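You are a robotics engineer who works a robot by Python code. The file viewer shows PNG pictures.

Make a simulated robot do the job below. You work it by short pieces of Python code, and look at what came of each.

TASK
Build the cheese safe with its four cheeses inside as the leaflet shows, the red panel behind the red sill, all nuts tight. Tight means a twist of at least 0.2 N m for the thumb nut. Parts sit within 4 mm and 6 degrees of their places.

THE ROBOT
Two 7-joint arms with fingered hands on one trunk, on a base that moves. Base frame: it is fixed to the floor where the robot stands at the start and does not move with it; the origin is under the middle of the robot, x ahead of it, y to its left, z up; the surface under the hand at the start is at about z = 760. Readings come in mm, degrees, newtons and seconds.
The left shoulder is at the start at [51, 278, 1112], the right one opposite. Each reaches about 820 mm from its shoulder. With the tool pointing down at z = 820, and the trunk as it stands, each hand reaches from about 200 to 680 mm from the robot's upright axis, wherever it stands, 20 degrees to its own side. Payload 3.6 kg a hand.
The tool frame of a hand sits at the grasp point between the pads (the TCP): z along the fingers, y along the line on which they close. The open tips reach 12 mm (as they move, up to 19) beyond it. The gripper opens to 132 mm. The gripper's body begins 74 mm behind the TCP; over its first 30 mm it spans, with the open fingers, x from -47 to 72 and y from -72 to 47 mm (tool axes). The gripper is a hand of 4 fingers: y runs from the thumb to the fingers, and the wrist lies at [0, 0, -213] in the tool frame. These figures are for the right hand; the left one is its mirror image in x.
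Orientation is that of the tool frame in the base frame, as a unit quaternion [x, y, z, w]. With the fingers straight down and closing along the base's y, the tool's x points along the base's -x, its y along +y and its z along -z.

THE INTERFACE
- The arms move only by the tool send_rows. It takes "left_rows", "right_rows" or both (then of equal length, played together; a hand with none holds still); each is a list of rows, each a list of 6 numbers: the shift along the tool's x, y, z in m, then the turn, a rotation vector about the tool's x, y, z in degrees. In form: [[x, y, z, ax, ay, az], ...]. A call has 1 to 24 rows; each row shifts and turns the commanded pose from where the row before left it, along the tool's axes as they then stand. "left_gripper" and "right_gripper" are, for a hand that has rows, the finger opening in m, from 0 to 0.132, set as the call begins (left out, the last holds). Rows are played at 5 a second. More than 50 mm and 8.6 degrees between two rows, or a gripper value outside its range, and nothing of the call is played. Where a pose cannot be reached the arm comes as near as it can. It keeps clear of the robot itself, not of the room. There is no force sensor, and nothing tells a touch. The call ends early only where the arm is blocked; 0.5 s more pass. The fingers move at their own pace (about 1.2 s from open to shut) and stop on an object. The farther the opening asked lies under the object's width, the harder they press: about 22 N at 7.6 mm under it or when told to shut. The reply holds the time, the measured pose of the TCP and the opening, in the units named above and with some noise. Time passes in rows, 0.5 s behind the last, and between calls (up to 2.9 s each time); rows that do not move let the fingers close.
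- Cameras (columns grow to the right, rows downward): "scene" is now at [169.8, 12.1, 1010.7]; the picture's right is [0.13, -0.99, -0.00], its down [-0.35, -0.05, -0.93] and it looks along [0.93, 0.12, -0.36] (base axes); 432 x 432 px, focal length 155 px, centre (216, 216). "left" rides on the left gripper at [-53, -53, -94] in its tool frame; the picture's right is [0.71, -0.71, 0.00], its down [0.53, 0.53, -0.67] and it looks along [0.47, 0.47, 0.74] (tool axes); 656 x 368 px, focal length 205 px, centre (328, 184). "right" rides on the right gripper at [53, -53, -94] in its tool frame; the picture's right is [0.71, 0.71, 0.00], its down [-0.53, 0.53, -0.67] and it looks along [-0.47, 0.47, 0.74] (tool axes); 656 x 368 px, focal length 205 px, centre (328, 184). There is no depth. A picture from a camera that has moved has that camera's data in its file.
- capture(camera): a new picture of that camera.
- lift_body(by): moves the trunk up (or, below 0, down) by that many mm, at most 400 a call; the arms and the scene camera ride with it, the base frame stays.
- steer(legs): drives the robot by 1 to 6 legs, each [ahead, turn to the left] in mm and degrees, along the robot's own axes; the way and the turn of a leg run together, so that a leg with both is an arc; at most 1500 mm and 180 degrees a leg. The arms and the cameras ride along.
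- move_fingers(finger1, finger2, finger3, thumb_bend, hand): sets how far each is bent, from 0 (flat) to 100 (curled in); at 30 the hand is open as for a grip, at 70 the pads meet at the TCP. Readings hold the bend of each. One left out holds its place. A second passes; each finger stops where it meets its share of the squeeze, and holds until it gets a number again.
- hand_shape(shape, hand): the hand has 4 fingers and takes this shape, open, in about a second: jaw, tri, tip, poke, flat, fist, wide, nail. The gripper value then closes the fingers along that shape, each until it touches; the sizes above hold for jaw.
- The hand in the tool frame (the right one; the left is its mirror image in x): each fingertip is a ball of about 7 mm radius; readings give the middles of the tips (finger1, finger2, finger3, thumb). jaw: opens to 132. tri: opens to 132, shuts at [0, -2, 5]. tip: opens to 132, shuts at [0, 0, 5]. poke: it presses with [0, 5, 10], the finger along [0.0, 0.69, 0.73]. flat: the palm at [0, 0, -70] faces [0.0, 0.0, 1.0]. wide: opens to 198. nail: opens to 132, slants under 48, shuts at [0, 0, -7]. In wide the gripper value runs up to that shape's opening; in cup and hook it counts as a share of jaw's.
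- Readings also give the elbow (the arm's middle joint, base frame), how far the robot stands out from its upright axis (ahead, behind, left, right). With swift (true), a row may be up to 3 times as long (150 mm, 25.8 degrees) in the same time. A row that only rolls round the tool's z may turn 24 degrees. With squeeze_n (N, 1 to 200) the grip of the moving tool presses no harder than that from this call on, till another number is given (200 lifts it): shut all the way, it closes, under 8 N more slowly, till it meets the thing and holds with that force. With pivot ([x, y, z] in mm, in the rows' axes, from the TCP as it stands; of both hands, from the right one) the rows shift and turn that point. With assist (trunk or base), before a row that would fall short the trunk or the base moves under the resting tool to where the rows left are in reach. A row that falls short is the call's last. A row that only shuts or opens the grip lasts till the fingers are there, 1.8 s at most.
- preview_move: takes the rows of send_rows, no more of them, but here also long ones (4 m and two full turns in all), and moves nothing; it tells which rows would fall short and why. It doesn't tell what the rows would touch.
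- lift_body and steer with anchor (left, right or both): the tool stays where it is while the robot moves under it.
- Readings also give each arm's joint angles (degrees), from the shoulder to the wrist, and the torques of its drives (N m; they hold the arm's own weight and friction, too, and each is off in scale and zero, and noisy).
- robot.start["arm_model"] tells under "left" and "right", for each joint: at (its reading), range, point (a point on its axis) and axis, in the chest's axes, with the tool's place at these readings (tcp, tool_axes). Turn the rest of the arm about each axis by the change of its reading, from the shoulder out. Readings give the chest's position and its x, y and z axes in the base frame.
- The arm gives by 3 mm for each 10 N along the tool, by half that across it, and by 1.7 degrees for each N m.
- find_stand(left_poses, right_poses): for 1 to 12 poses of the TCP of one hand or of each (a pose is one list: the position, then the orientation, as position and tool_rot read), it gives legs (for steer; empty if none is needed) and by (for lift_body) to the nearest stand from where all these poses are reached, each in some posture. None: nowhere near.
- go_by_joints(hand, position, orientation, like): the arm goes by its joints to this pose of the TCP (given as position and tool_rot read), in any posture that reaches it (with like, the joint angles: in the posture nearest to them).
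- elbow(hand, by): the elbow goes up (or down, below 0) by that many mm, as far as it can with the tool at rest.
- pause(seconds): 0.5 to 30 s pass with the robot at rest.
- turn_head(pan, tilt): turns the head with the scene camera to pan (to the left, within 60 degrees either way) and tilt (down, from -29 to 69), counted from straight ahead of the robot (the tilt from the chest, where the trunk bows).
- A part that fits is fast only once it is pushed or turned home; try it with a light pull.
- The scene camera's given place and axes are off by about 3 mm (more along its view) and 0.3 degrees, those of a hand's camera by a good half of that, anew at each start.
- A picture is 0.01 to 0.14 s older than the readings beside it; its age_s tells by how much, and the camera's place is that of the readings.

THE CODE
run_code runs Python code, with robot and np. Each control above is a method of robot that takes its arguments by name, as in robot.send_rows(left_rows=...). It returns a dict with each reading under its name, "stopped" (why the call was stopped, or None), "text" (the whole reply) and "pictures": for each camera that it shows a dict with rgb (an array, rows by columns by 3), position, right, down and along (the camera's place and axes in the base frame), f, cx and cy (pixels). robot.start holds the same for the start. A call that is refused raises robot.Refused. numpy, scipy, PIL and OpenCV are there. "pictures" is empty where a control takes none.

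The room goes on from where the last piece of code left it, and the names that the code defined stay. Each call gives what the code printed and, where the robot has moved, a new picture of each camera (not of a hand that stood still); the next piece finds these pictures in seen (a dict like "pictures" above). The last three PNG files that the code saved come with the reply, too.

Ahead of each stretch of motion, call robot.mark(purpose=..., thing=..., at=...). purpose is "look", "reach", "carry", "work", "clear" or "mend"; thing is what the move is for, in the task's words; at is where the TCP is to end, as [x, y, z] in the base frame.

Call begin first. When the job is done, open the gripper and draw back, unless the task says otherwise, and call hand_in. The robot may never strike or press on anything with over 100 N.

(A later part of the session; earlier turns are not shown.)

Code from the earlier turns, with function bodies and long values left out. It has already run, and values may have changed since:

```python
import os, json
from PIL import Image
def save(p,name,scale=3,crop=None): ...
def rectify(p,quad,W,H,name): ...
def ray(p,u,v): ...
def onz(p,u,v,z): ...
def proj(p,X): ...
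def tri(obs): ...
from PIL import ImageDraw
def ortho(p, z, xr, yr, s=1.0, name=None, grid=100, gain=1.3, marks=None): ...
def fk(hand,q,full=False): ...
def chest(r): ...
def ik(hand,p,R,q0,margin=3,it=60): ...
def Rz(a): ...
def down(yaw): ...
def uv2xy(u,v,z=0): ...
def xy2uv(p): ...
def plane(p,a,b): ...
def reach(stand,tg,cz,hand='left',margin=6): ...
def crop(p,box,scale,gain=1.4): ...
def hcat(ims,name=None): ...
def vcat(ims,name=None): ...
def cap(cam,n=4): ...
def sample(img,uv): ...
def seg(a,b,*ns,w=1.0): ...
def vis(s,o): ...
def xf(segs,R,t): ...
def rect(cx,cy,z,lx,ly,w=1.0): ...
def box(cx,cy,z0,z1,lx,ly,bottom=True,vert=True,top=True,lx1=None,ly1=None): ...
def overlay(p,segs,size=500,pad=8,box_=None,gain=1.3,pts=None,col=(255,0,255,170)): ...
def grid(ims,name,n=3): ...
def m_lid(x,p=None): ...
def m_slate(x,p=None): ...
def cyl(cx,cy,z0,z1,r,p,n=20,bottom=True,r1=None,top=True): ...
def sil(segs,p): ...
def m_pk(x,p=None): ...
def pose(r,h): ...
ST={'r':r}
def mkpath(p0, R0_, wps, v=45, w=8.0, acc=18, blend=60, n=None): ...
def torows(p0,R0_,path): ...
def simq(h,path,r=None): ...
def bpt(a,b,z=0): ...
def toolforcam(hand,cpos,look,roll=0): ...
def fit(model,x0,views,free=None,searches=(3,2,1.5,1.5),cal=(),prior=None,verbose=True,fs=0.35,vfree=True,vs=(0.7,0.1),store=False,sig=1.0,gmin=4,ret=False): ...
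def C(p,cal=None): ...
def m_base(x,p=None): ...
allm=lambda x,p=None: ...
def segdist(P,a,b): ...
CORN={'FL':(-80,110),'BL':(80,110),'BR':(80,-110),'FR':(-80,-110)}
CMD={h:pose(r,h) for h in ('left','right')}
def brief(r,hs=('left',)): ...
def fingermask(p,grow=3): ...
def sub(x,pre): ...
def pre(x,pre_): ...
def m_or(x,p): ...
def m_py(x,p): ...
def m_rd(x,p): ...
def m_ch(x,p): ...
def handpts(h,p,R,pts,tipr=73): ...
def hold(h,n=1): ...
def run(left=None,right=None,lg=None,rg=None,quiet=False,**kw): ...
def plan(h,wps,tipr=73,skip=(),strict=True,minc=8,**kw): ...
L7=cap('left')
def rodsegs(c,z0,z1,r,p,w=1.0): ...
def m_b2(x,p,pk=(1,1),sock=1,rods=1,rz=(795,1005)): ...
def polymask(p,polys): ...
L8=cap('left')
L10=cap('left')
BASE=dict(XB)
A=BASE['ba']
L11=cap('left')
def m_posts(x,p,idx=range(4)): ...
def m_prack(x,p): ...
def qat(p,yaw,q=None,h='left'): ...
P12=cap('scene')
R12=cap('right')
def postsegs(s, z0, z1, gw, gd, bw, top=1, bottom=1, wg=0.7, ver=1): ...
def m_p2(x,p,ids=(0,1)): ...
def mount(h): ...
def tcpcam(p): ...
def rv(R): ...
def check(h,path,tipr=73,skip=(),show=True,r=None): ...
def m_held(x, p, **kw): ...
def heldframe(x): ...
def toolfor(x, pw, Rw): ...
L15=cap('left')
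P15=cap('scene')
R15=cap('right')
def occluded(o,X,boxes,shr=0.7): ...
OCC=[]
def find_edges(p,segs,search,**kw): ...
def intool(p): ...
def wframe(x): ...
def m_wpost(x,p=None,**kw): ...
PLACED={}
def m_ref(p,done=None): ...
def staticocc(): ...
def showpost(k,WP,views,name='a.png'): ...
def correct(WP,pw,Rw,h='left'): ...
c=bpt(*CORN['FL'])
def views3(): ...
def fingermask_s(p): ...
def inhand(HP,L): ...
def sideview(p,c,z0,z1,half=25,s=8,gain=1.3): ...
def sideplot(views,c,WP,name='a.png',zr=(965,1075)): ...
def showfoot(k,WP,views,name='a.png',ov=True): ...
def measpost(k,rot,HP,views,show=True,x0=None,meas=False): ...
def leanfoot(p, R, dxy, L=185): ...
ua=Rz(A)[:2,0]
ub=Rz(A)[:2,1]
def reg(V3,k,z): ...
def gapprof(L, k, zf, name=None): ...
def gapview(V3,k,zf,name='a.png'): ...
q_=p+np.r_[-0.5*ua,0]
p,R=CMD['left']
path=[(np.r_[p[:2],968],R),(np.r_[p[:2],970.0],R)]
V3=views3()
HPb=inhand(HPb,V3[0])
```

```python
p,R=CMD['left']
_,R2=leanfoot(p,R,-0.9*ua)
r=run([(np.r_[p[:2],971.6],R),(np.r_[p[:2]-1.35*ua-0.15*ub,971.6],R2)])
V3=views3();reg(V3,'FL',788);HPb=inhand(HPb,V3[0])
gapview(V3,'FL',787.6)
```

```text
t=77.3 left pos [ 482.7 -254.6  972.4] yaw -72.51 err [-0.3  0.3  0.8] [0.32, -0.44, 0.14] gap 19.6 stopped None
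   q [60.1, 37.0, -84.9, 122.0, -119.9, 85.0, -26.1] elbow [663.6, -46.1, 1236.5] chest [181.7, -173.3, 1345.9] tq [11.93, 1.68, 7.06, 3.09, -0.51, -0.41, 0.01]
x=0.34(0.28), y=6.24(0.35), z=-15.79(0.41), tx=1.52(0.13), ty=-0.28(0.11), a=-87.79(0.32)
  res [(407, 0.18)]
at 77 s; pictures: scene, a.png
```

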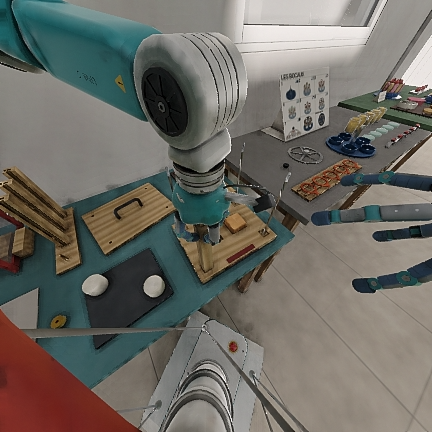

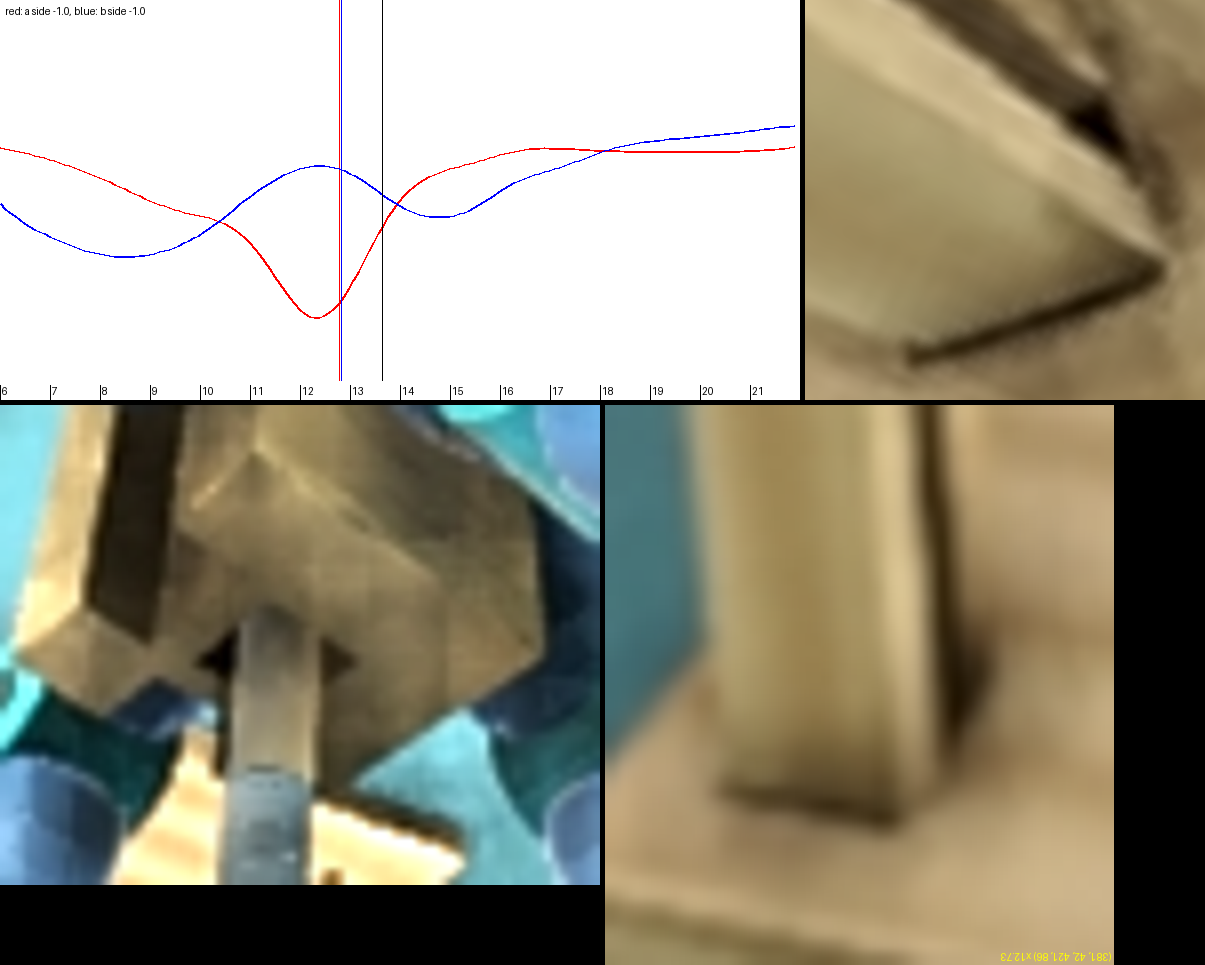

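```python
p,R=CMD['left'];dg=(-ua+ub)/np.sqrt(2)
path=[(np.r_[p[:2],969.2],R)]
for i,(s_,z) in enumerate([(1.5,969.1),(3,969.1),(4.5,969.2),(6,969.4),(7,969.6),(7,969.8)]):path.append((np.r_[p[:2],z],leanfoot(p,R,s_*dg)[1]))
r=run(path)
V3=views3();reg(V3,'FL',786);HPb=inhand(HPb,V3[0]);print(tcpcam(V3[0])[0])
gapview(V3,'FL',786.4)
```

```text
t=79.2 left pos [ 484.  -256.   970.9] yaw -72.50 err [ 1.  -1.1  1.1] [-0.24, -0.11, 0.17] gap 19.9 stopped None
   q [59.7, 37.7, -84.2, 120.9, -117.9, 83.5, -28.2] elbow [663.2, -42.5, 1237.2] chest [181.4, -173.1, 1345.9] tq [11.59, 2.74, 6.82, 2.47, -0.81, -0.46, 0.01]
x=0.93(0.27), y=5.68(0.33), z=-16.08(0.41), tx=0.06(0.20), ty=-1.55(0.17), a=-87.74(0.31)
  res [(434, 0.21)]
[ 483.2 -255.4  969.4]
at 79 s; pictures: scene, a.png
```

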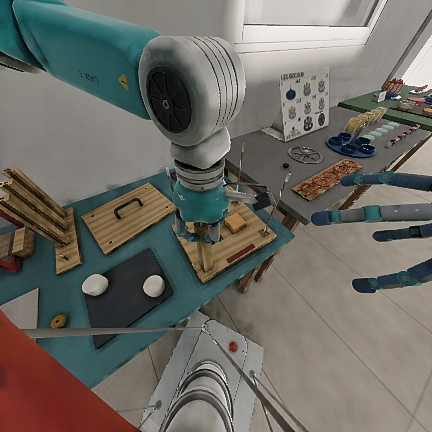

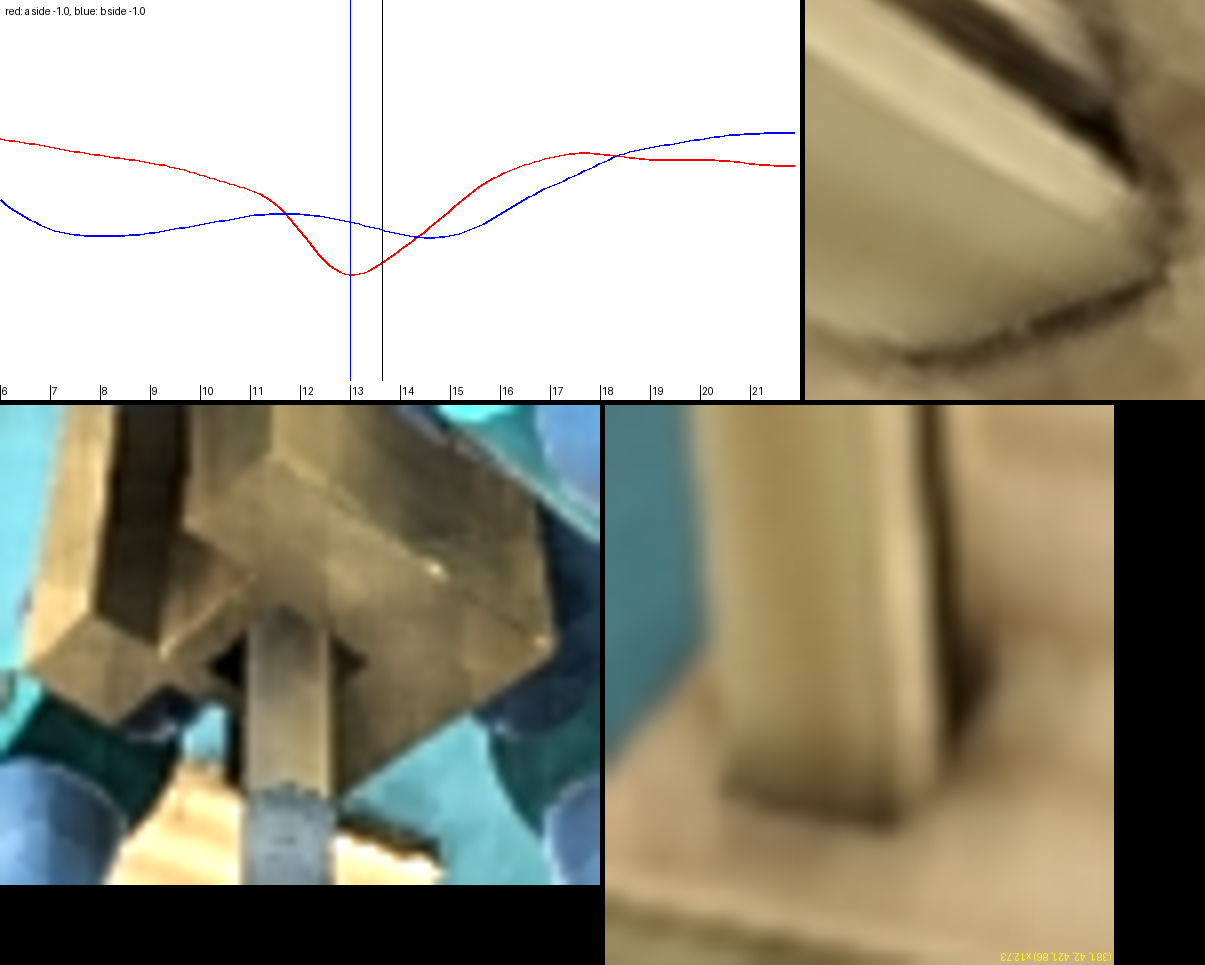

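```python
def m_wpostL(x,p=None):
    t_,R=wframe(x);return xf(postsegs(x['s'],0,x['L'],9.3,5.9,7.5),R,t_)
P15b=dict(P15);P15b['mask']=fingermask_s(P15)
OCC[:]=staticocc()+[(Rz(A),np.r_[c[:2],1134]+[-2,-1,0],(14,14,100))]
OCC[:]=[]
h=fit(lambda x,p:m_wpostL(x),dict(x=483.94,y=-255.68,z=1034.5,tx=-0.91,ty=1.46,a=198,L=200,s=26),[L15,P15b,R15],searches=(2,1.5,1.5),vfree=False)
im1=overlay(P15b,m_wpostL(h),size=900,box_=(150,30,230,230))
# side views of the standing post
ims=[im1]
for v in (V3[2],V3[1],R12):
    o,xs,zs,rt,d=sideview(v,c,765,1035,half=30,s=3.3)
    im=Image.fromarray(np.clip(o*1.4,0,255).astype(np.uint8));dr=ImageDraw.Draw(im,'RGBA')
    for z in range(770,1035,10):dr.line([(0,(1035-z)*3.3),(15,(1035-z)*3.3)],fill=(255,255,0,255));dr.text((17,(1035-z)*3.3-5),str(z),fill=(255,255,0,255))
    ims.append(im)
hcat(ims,'a.png')
# socket depth
def m_sock(x,p):
    out=[]
    for k in CORN:
        cc=bpt(*CORN[k]);o=Rz(-A)@(p['position']-cc)
        if np.linalg.norm(p['position']-np.r_[cc[:2],786])>330:continue
        out+=xf(rect(0,0,BASE['bz'],x['ss'],x['ss']),Rz(A),cc);h=x['ss']/2;z=BASE['bz']-x['dep']
        sa,sb=-np.sign(o[:2])
        out+=xf([seg((sa*h,-9,z),(sa*h,9,z),w=float(abs(o[0])>60)),seg((-9,sb*h,z),(9,sb*h,z),w=float(abs(o[1])>60))],Rz(A),cc)
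    return out
for dep in (3,4,5):fit(m_sock,dict(ss=27.3,dep=dep),[L7,L8,L10,L11],searches=(2,1.5),vfree=False)
ims=[]
for v,k in ((L7,'BL'),(L8,'BL'),(L10,'BR')):
    cc=bpt(*CORN[k]);sg=[]
    for z in (786.4,782.4):sg+=xf(rect(0,0,z,27.3,27.3),Rz(A),cc)
    ims.append(overlay(v,sg,size=520,gain=2,col=(255,0,255,90),pad=4))
hcat(ims,'b.png')
```

```text
x=483.81(0.18), y=-255.68(0.18), z=1033.78(0.84), tx=-0.91(0.07), ty=1.43(0.07), a=198.02(0.24), L=200.08(0.88), s=25.92(0.08)
  res [(419, 0.2), (345, 0.18), (14, 0.62)]
ss=27.25(0.07), dep=4.12(0.16)
  res [(202, 0.14), (143, 0.12), (190, 0.19), (89, 0.28)]
ss=27.24(0.07), dep=4.12(0.15)
  res [(202, 0.14), (143, 0.11), (190, 0.19), (89, 0.28)]
ss=27.24(0.07), dep=4.12(0.15)
  res [(202, 0.14), (143, 0.11), (190, 0.18), (90, 0.28)]
at 79 s; pictures: a.png, b.png
```

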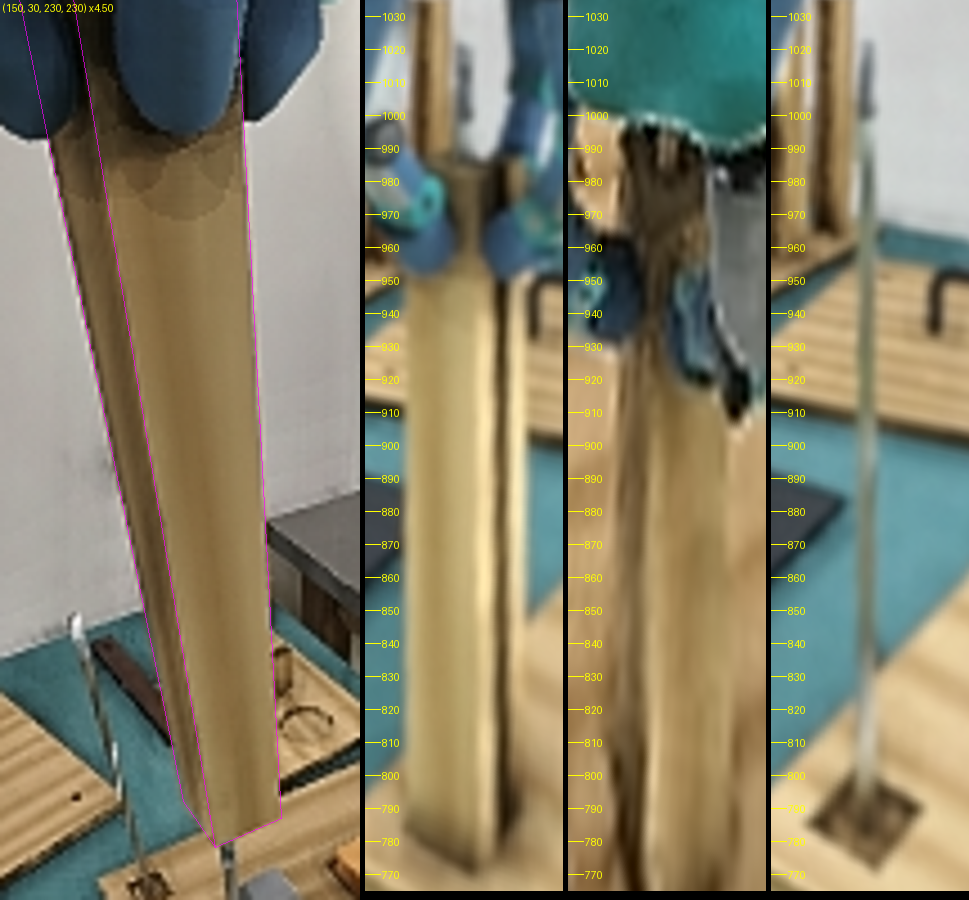

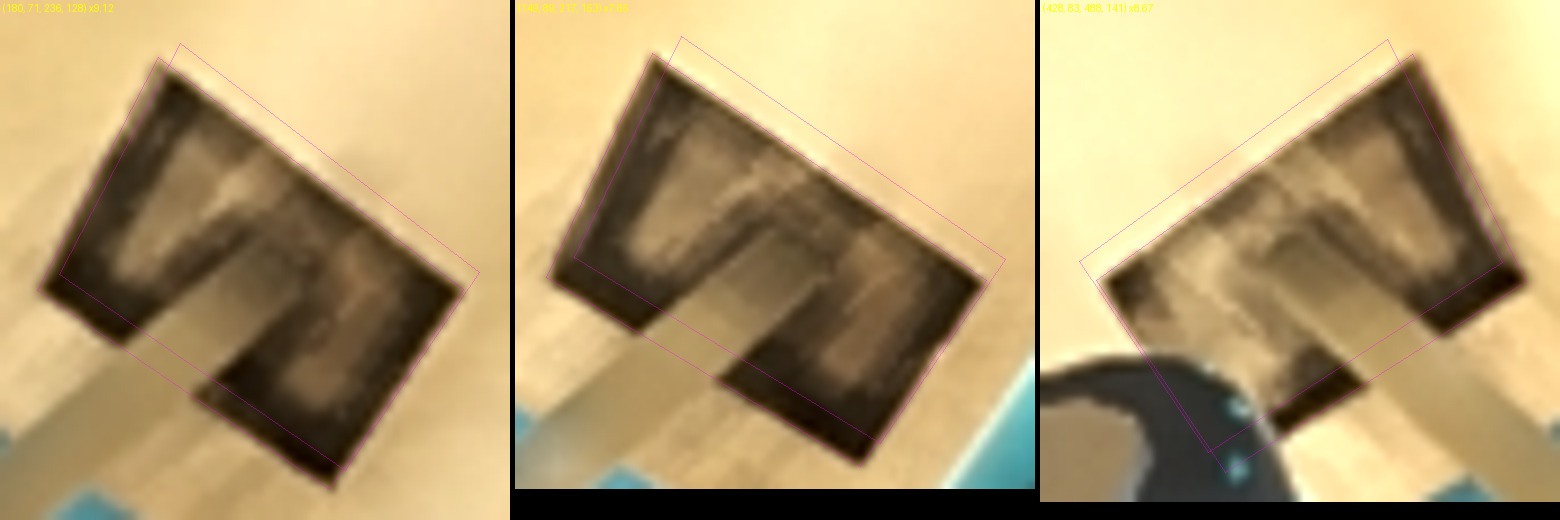

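```python
p,R=CMD['left']
path=[(np.r_[p[:2],z],Rz(a)@R) for a,z in ((-1.5,969.8),(-3,969.9),(-1.5,969.9),(0.5,970.0),(-0.5,970.0),(-1,970.0))]
r=run(path)
V3=views3();reg(V3,'FL',786);HPb=inhand(HPb,V3[0]);print(tcpcam(V3[0])[0])
gapview(V3,'FL',786.4)
```

```text
t=80.9 left pos [ 483.6 -256.   970.9] yaw -73.33 err [ 0.6 -1.1  0.9] [0.12, -0.37, 0.34] gap 19.9 stopped None
   q [59.9, 37.5, -84.4, 120.8, -117.7, 83.7, -28.9] elbow [666.0, -43.5, 1236.6] chest [181.5, -173.2, 1345.9] tq [11.56, 2.29, 6.86, 2.66, -0.64, -0.46, 0.01]
x=0.72(0.27), y=5.74(0.33), z=-16.25(0.41), tx=0.22(0.16), ty=-1.52(0.14), a=-87.40(0.33)
  res [(418, 0.2)]
[ 483.  -255.3  970.1]
at 81 s; pictures: scene, a.png
```

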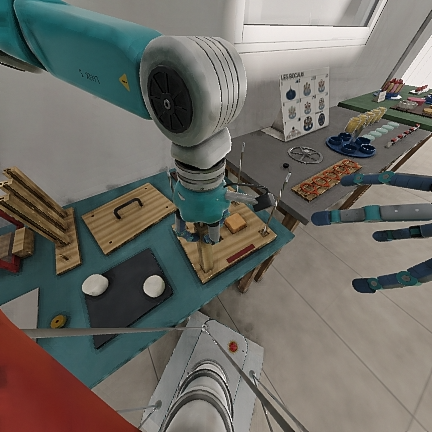

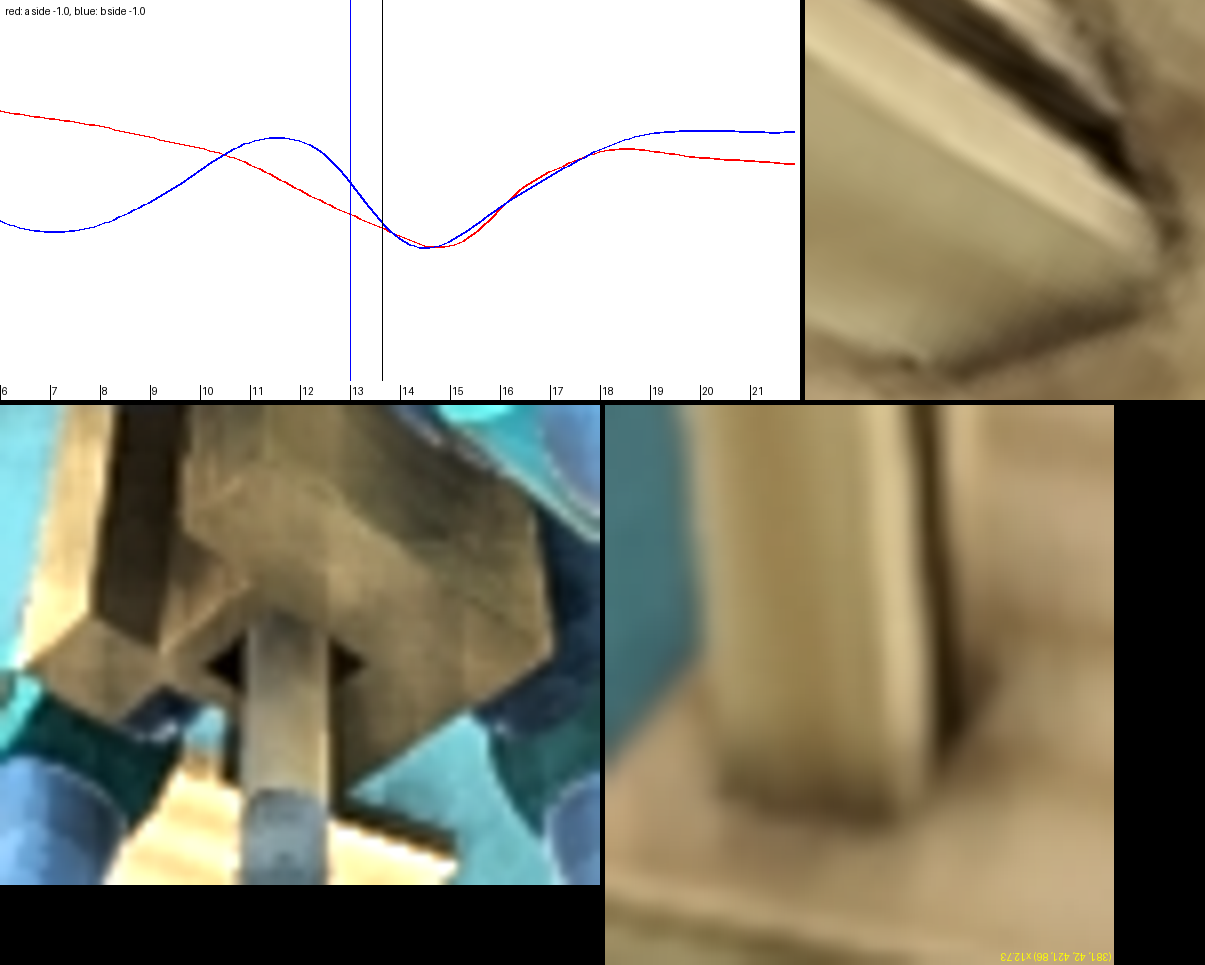

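```python
def m_ref(p,skip=None):
    x=BASE;s=m_base(x);R=Rz(x['ba']);t_=np.array([x['bx'],x['by'],0])
    for k,(a,b) in CORN.items():
        c=bpt(a,b)
        if k not in PLACED and k!=skip:
            s+=xf(rect(a,b,x['bz'],27.3,27.3),R,t_)
            s+=rodsegs(c,800,992,2.75,p,w=float(np.linalg.norm(p['position']-np.r_[c[:2],950])<480))
        s+=rodsegs(c,1000,1018,3.0,p,w=float(np.linalg.norm(p['position']-np.r_[c[:2],1010])<480))
    return s
def footfit(k,rot,views,z,show=True):
    c=bpt(*CORN[k]);x=dict(x=c[0],y=c[1],z=z,tx=0,ty=0,a=A+rot)
    for v in views:v['vs']=(0.3,0.05) if v['cam']=='scene' else (1.2,0.12)
    OCC[:]=staticocc()+[(Rz(A+rot),np.r_[c[:2],z+100],(13,13,100))]
    x=fit(lambda x,p:m_wpost(x,bottom=0)+m_ref(p,k),x,views,searches=(2.5,1.5,1.5),store=True,verbose=show,prior={'z':1.5})
    t2,R2=wframe(x);B=Rz(-A)[:2,:2]
    print('foot ab',np.round(B@(t2[:2]-c[:2]),2).tolist(),'top ab',np.round(B@((t2+R2@[0,0,200])[:2]-c[:2]),2).tolist(),'z',round(x['z'],1),'turn',round(x['a']-A-rot,2))
    return x
WP=footfit('FL',180,V3,786)
for vs_ in ([0,1],[1,2],[0,2],[0]):footfit('FL',180,[V3[i] for i in vs_],786,show=False)
showfoot('FL',WP,V3)
print(sorted(os.listdir('pics'))[-12:],len(os.listdir('pics')))
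```

```text
x=488.00(0.45), y=-253.43(0.60), z=786.28(0.42), tx=0.07(0.23), ty=0.07(0.16), a=198.98(0.31)
  res [(773, 0.21), (436, 0.26), (1103, 0.2)]
foot ab [-0.63, -0.5] top ab [-0.5, -0.8] z 786.3 turn 0.17
foot ab [-0.51, -0.49] top ab [-0.5, -0.83] z 786.3 turn 0.23
foot ab [-1.56, -1.04] top ab [-0.97, -1.15] z 786.2 turn -0.34
foot ab [-0.18, -0.11] top ab [-0.31, -0.64] z 786.2 turn 0.18
foot ab [-0.05, -0.06] top ab [-0.31, -0.65] z 786.2 turn 0.23
['398_right.json', '398_right.png', '399_right.json', '399_right.png', '400_right.json', '400_right.png', '401_left.json', '401_left.png', '401_right.json', '401_right.png', '401_scene.json', '401_scene.png'] 824
at 81 s; pictures: a.png
```

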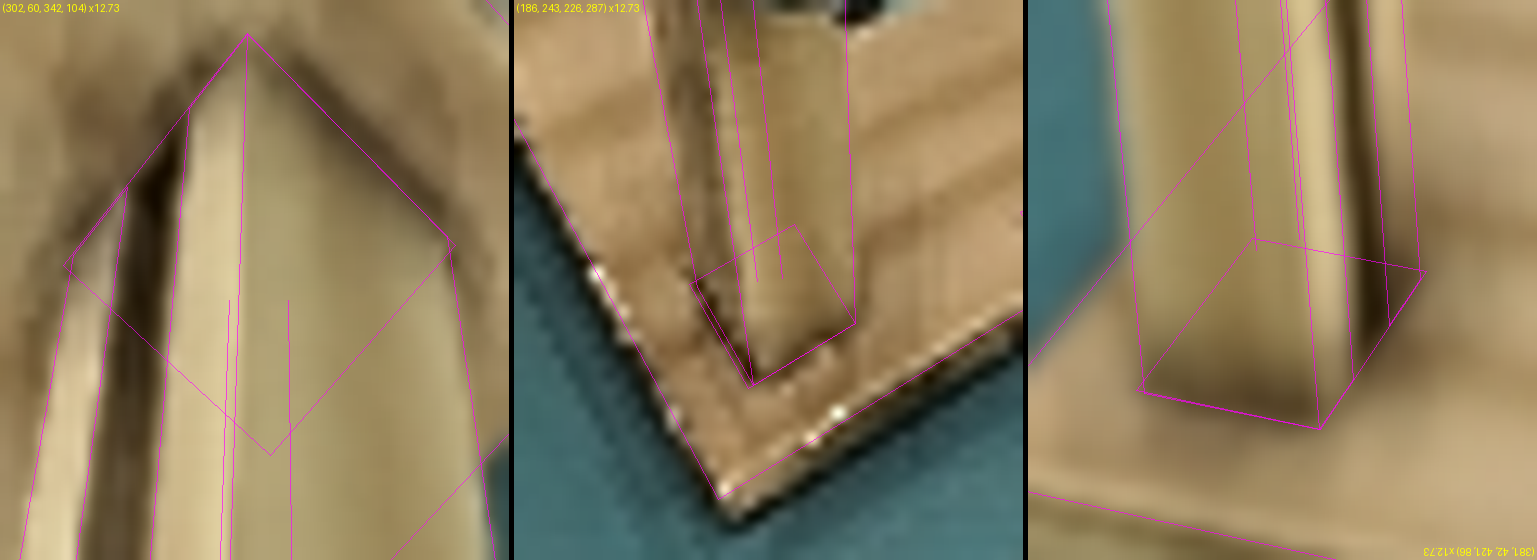

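```python
p,R=CMD['left']
r=run([(np.r_[p[:2],z],R) for z in (968.5,966.5,965)])
V3=views3();reg(V3,'FL',784);HPb=inhand(HPb,V3[0]);print(tcpcam(V3[0])[0])
WP=footfit('FL',180,V3,tcpcam(V3[0])[0][2]-HPb['z']-200)
gapview(V3,'FL',786.4)
```

```text
t=82.0 left pos [ 483.1 -255.7  968.7] yaw -73.34 err [ 0.1 -0.8  3.7] [0.05, -0.46, 0.34] gap 19.9 stopped None
   q [59.9, 37.4, -84.4, 120.7, -117.9, 83.7, -28.9] elbow [666.0, -43.5, 1236.6] chest [181.0, -173.9, 1344.6] tq [9.41, 1.23, 5.03, 1.62, -0.74, -1.05, 0.01]
x=0.83(0.25), y=5.93(0.31), z=-16.87(0.38), tx=0.38(0.15), ty=-1.48(0.13), a=-87.37(0.34)
  res [(422, 0.2)]
[ 482.8 -255.5  968.9]
x=488.10(0.45), y=-253.51(0.59), z=786.11(0.41), tx=0.10(0.21), ty=-0.01(0.16), a=199.02(0.32)
  res [(776, 0.19), (444, 0.25), (1095, 0.2)]
foot ab [-0.56, -0.6] top ab [-0.69, -0.92] z 786.1 turn 0.21
at 82 s; pictures: scene, a.png
```

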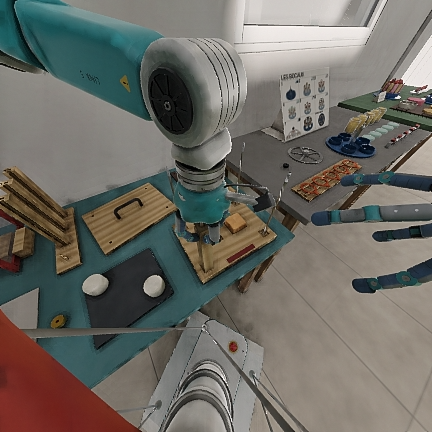

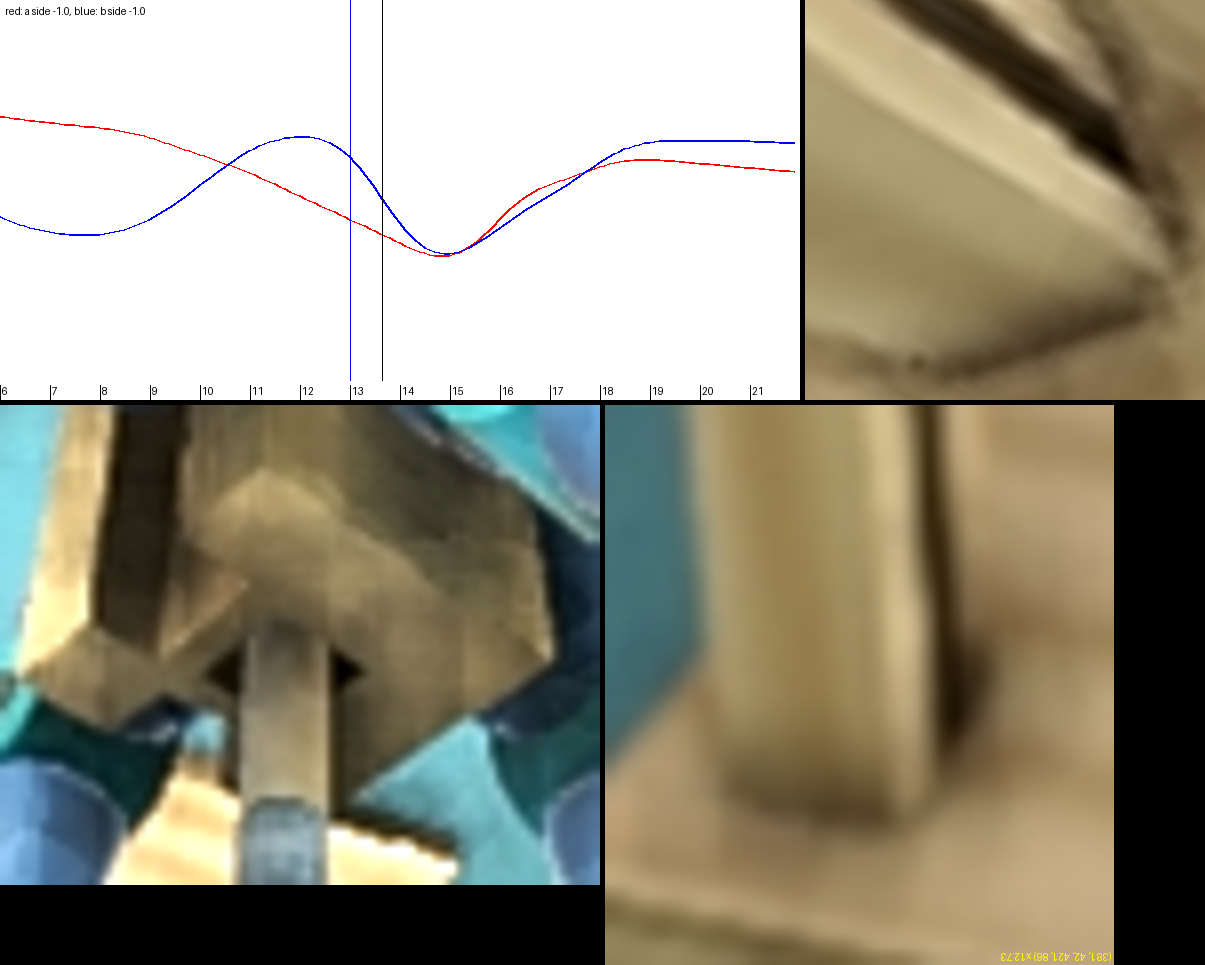

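```python
p,R=CMD['left']
_,R2=leanfoot(p,R,-1.5*dg)
r=run([(np.r_[p[:2],969],R),(np.r_[p[:2],972.0],R),(np.r_[p[:2]+0.9*ua+1.1*ub,972.0],R2)])
V3=views3();reg(V3,'FL',788);HPb=inhand(HPb,V3[0])
WP=footfit('FL',180,V3,tcpcam(V3[0])[0][2]-HPb['z']-200)
gapview(V3,'FL',WP['z'])
```

```text
t=83.1 left pos [ 482.3 -255.7  972.3] yaw -73.43 err [-1.2 -2.1  0.3] [0.18, -0.13, 0.24] gap 19.8 stopped None
   q [60.0, 37.5, -84.4, 121.2, -118.0, 83.9, -28.4] elbow [665.2, -42.7, 1237.8] chest [181.1, -174.9, 1343.6] tq [11.96, 1.98, 6.66, 3.38, -0.3, -0.16, 0.0]
x=0.64(0.26), y=5.76(0.33), z=-16.04(0.41), tx=0.24(0.14), ty=-1.36(0.13), a=-87.46(0.32)
  res [(426, 0.2)]
x=488.30(0.44), y=-252.34(0.60), z=786.51(0.42), tx=0.43(0.22), ty=-0.10(0.16), a=199.01(0.31)
  res [(780, 0.21), (438, 0.26), (1089, 0.2)]
foot ab [0.0, 0.44] top ab [-0.8, -0.88] z 786.5 turn 0.2
at 83 s; pictures: scene, a.png
```

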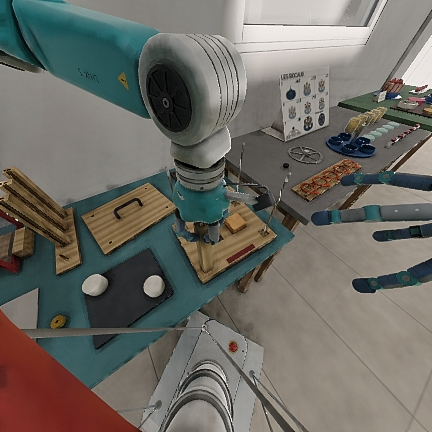

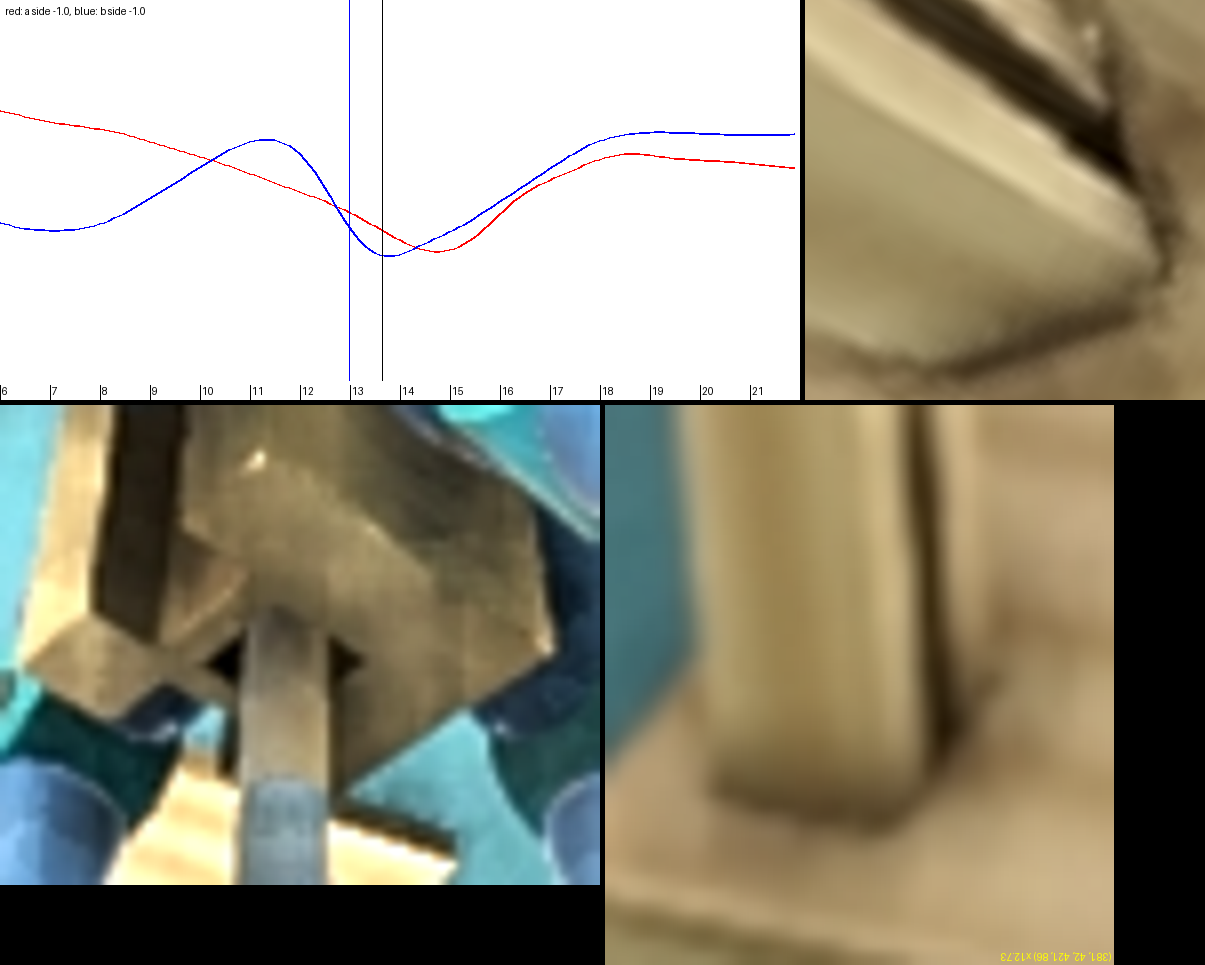

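```python
print(ST['r']['text'])
for v in (P12,P15,V3[1],R12,R15,V3[2]):
    w=dict(v);w.pop('d',None);w['vs']=(3,0.3);OCC[:]=staticocc()+[(Rz(A),np.r_[c[:2],886],(15,15,100))]
    fit(lambda x,p:m_ref(p,'FL')+m_lid(BASE),{},[w],free=[],searches=(4,2,1.5),store=True,verbose=0)
    print(v['cam'],v['position'],C(w)['position'],np.round(C(w)['along'],4).tolist())
print(tcpcam(V3[0])[0],CMD['left'][0])
```

```text
clock: 83.1
left_position: [482.3, -255.7, 972.3]
left_tool_rot: [0.598, 0.802, 0.013, -0.009]
left_finger_gap: 19.8
left_shape: jaw
left_bend: [64.0, 65.0, 65.0, 65.0]
left_fingertips: [[-18.3, -0.5, 4.4], [-0.2, 16.4, 4.7], [15.6, 0.2, 3.3], [-0.2, -11.9, 4.4]]
left_joint angles: [60.0, 37.5, -84.4, 121.2, -118.0, 83.9, -28.4]
left_joint torques: [11.96, 1.98, 6.66, 3.38, -0.3, -0.16, 0.0]
left_elbow: [665.2, -42.7, 1237.8]
right_position: [392.5, -458.6, 1045.9]
right_tool_rot: [0.109, 0.945, 0.191, 0.244]
right_finger_gap: 131.9
right_shape: jaw
right_bend: [30.0, 30.0, 30.0, 30.0]
right_fingertips: [[72.1, 0.2, 5.0], [0.0, 72.3, 5.0], [-71.4, 0.1, 5.9], [0.6, -72.7, 4.7]]
right_joint angles: [46.7, 54.7, -67.3, 131.0, 52.7, -54.1, -29.1]
right_joint torques: [9.1, 5.18, 4.14, 0.65, -0.13, 0.43, -0.07]
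right_elbow: [60.7, -705.3, 1238.9]
left joints allow a turn about the tool's z of: [170.0, -220.0]
trunk travel left (down, up): [-623.0, 53.0]
robot x, y, heading: [181.2, -175.8, -38.1]
stands out: [417.0, 255.0, 464.0, 556.0]
chest position: [181.1, -174.9, 1343.6]
chest axes: [[0.7881, -0.6155, -0.0016], [0.6155, 0.7881, -0.0002], [0.0014, -0.0008, 1.0]]
head pan, tilt: [24.9, 49.9]
scene [ 315.1 -238.  1216.8] [ 315.8 -241.  1219.7] [0.6221, -0.1439, -0.7696]
scene [ 315.4 -238.2 1217. ] [ 316.2 -241.  1219.9] [0.6217, -0.1442, -0.7698]
scene [ 315.5 -238.  1216.9] [ 316.2 -241.3 1219.4] [0.6223, -0.1438, -0.7695]
right [ 293.  -519.9 1076.2] [ 293.8 -520.2 1074.4] [0.8336, 0.511, -0.2096]
right [ 293.3 -520.1 1076.1] [ 294.3 -520.5 1074.3] [0.8333, 0.5115, -0.21]
right [ 293.8 -520.6 1076.1] [ 294.  -520.2 1074.4] [0.8337, 0.511, -0.2094]
[ 482.7 -255.4  970.2] [ 483.5 -253.6  972. ]
at 83 s; pictures: none, as the robot has not moved
```

```python
p,R=CMD['left']
r=run([(np.r_[p[:2]+0.5*ua+0.5*ub,973.5],R),(np.r_[p[:2]+0.5*ua+0.5*ub,973.5],R)])
def look(k,rot,z):
    global V3,HPb,WP
    V3=views3();reg(V3,k,z);HPb=inhand(HPb,V3[0]);tc=tcpcam(V3[0])[0];print('tcp by camera',tc,'cmd',CMD['left'][0])
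    WP=footfit(k,rot,V3,tc[2]-HPb['z']-200,show=False)
    gapview(V3,k,max(WP['z'],BASE['bz']))
look('FL',180,788)
```

```text
t=84.0 left pos [ 484.7 -253.9  972.5] yaw -73.43 err [ 0.9 -0.9 -1. ] [0.12, -0.22, 0.24] gap 19.3 stopped None
   q [60.1, 37.9, -84.4, 121.7, -118.0, 84.0, -28.3] elbow [666.0, -41.9, 1238.6] chest [180.9, -175.2, 1343.6] tq [10.81, 2.81, 6.12, 3.02, -0.17, 0.11, 0.02]
x=0.42(0.24), y=5.75(0.29), z=-16.11(0.37), tx=0.49(0.11), ty=-1.09(0.10), a=-87.48(0.31)
  res [(439, 0.17)]
tcp by camera [ 483.9 -253.4  972.3] cmd [ 483.8 -253.   973.5]
foot ab [1.58, 1.53] top ab [0.87, 0.45] z 788.8 turn 0.11
at 84 s; pictures: scene, a.png
```

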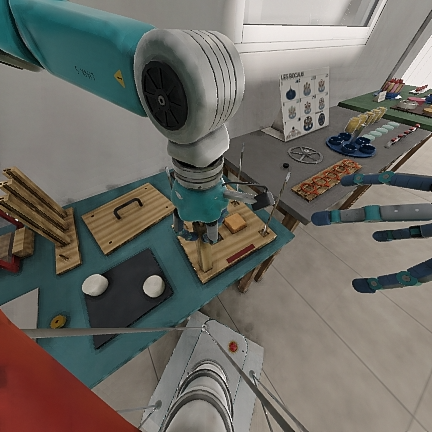

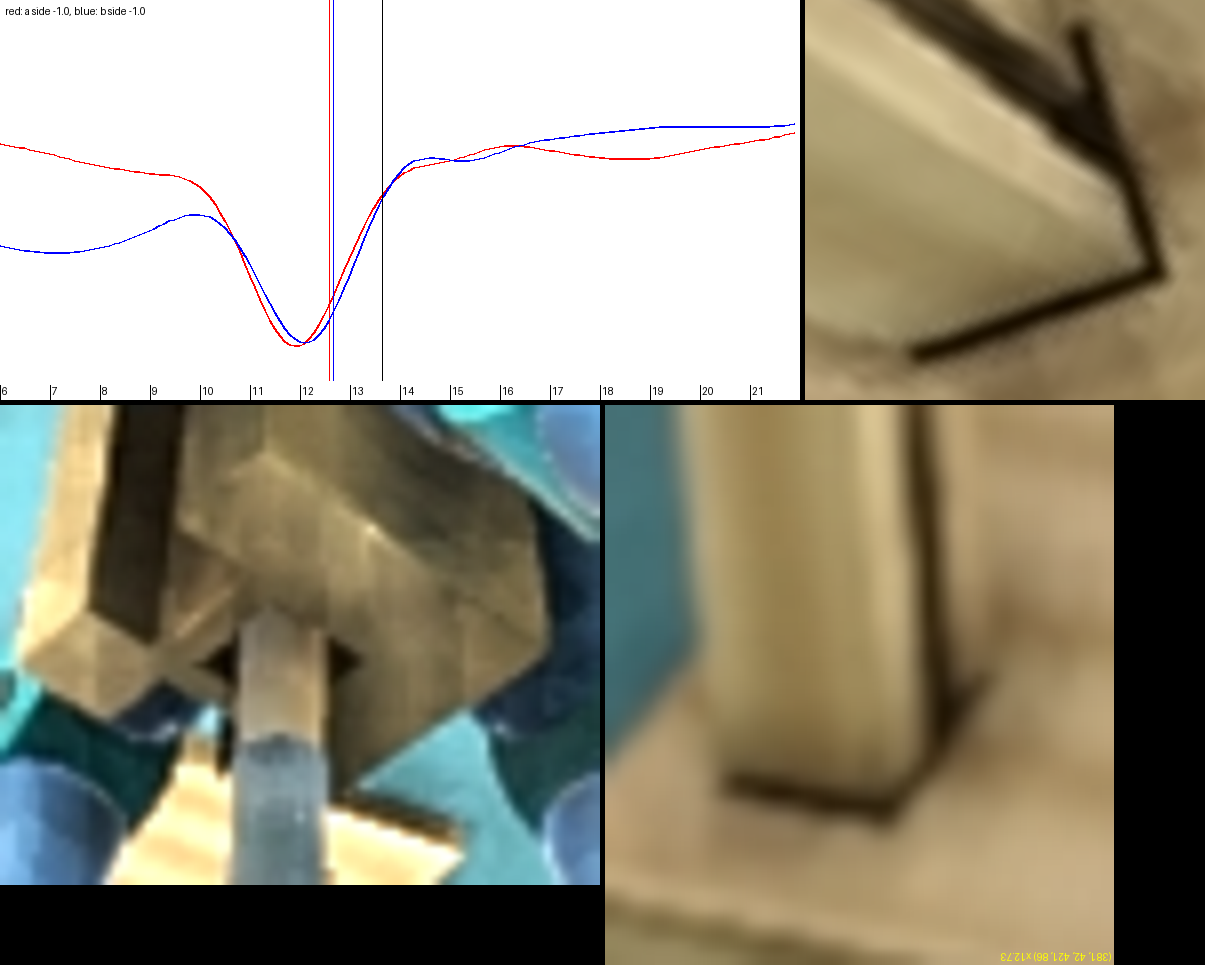

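```python
def wiggle(p,R,zs,rs,per=5,ph=0):
    return [(np.r_[p[:2]+r_*np.array([np.cos(ph+2*np.pi*i/per),np.sin(ph+2*np.pi*i/per)]),z],R) for i,(z,r_) in enumerate(zip(zs,rs))]
p,R=CMD['left']
_,R2=leanfoot(p,R,-0.5*ua-0.8*ub)
zs=np.r_[np.linspace(972.8,971.2,7),np.linspace(971,969,10),968.3,967.3,966.2,965,965]
rs=np.r_[np.linspace(1.9,1.0,7),np.linspace(0.9,0.6,10),0.6,0.6,0.5,0.4,0]
r=run(wiggle(np.array([483.4,-254.0]),R2,zs,rs,ph=np.radians(240)))
look('FL',180,784)
```

```text
t=88.9 left pos [ 483.  -256.2  969.5] yaw -73.49 err [-0.4 -2.2  4.5] [-0.17, -0.29, 0.17] gap 20.3 stopped None
   q [59.7, 37.8, -84.5, 121.2, -118.7, 83.4, -28.6] elbow [666.2, -41.4, 1235.7] chest [180.1, -175.1, 1344.8] tq [9.42, 2.0, 4.99, 1.33, -0.81, -0.45, 0.02]
x=0.49(0.27), y=5.84(0.34), z=-16.84(0.39), tx=0.24(0.13), ty=-0.80(0.12), a=-87.57(0.33)
  res [(425, 0.18)]
tcp by camera [ 483.2 -255.2  969.1] cmd [ 483.4 -254.   965. ]
foot ab [0.04, -0.62] top ab [-0.29, -0.84] z 786.3 turn 0.09
at 89 s; pictures: scene, left, a.png
```

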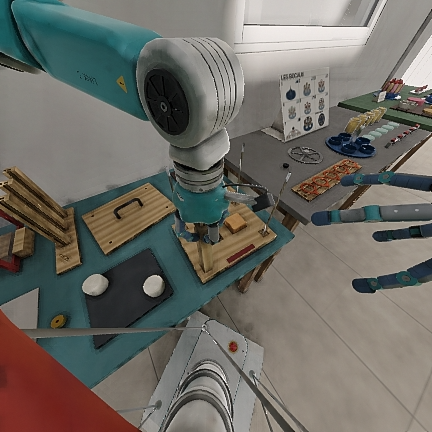

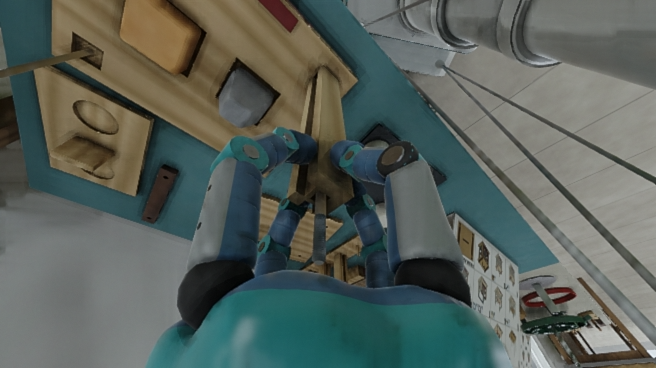

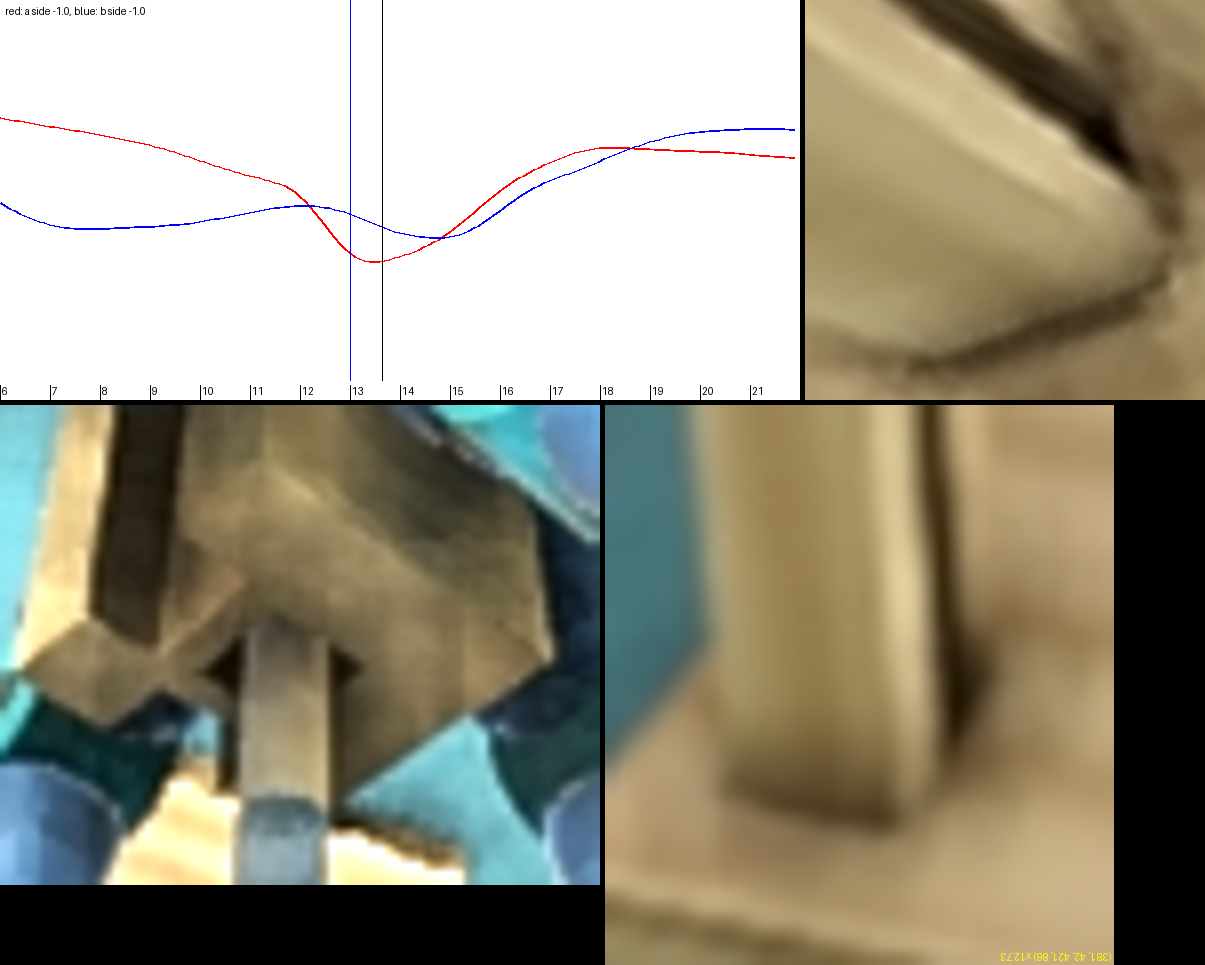

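```python
p,R=CMD['left'];q_=p[:2]+1.0*ub
r=run([(np.r_[p[:2],970],R),(np.r_[q_,976],R),(np.r_[q_,976],R),(np.r_[q_,974],R),(np.r_[q_,972],R)])
look('FL',180,788)
```

```text
t=90.4 left pos [ 483.4 -255.8  972.5] yaw -73.49 err [ 0.3 -2.7  0.5] [-0.17, -0.29, 0.17] gap 20.0 stopped None
   q [59.9, 38.0, -84.4, 121.8, -118.4, 83.6, -28.3] elbow [665.2, -39.4, 1236.6] chest [181.4, -175.9, 1344.0] tq [10.79, 3.08, 6.2, 3.17, -0.16, 0.03, 0.01]
x=0.45(0.26), y=5.82(0.31), z=-16.26(0.41), tx=0.06(0.11), ty=-0.91(0.11), a=-87.38(0.34)
  res [(414, 0.18)]
tcp by camera [ 483.2 -254.6  971.4] cmd [ 483.1 -253.1  972. ]
foot ab [1.44, -0.03] top ab [0.08, -0.24] z 787.8 turn 0.18
at 90 s; pictures: scene, a.png
```

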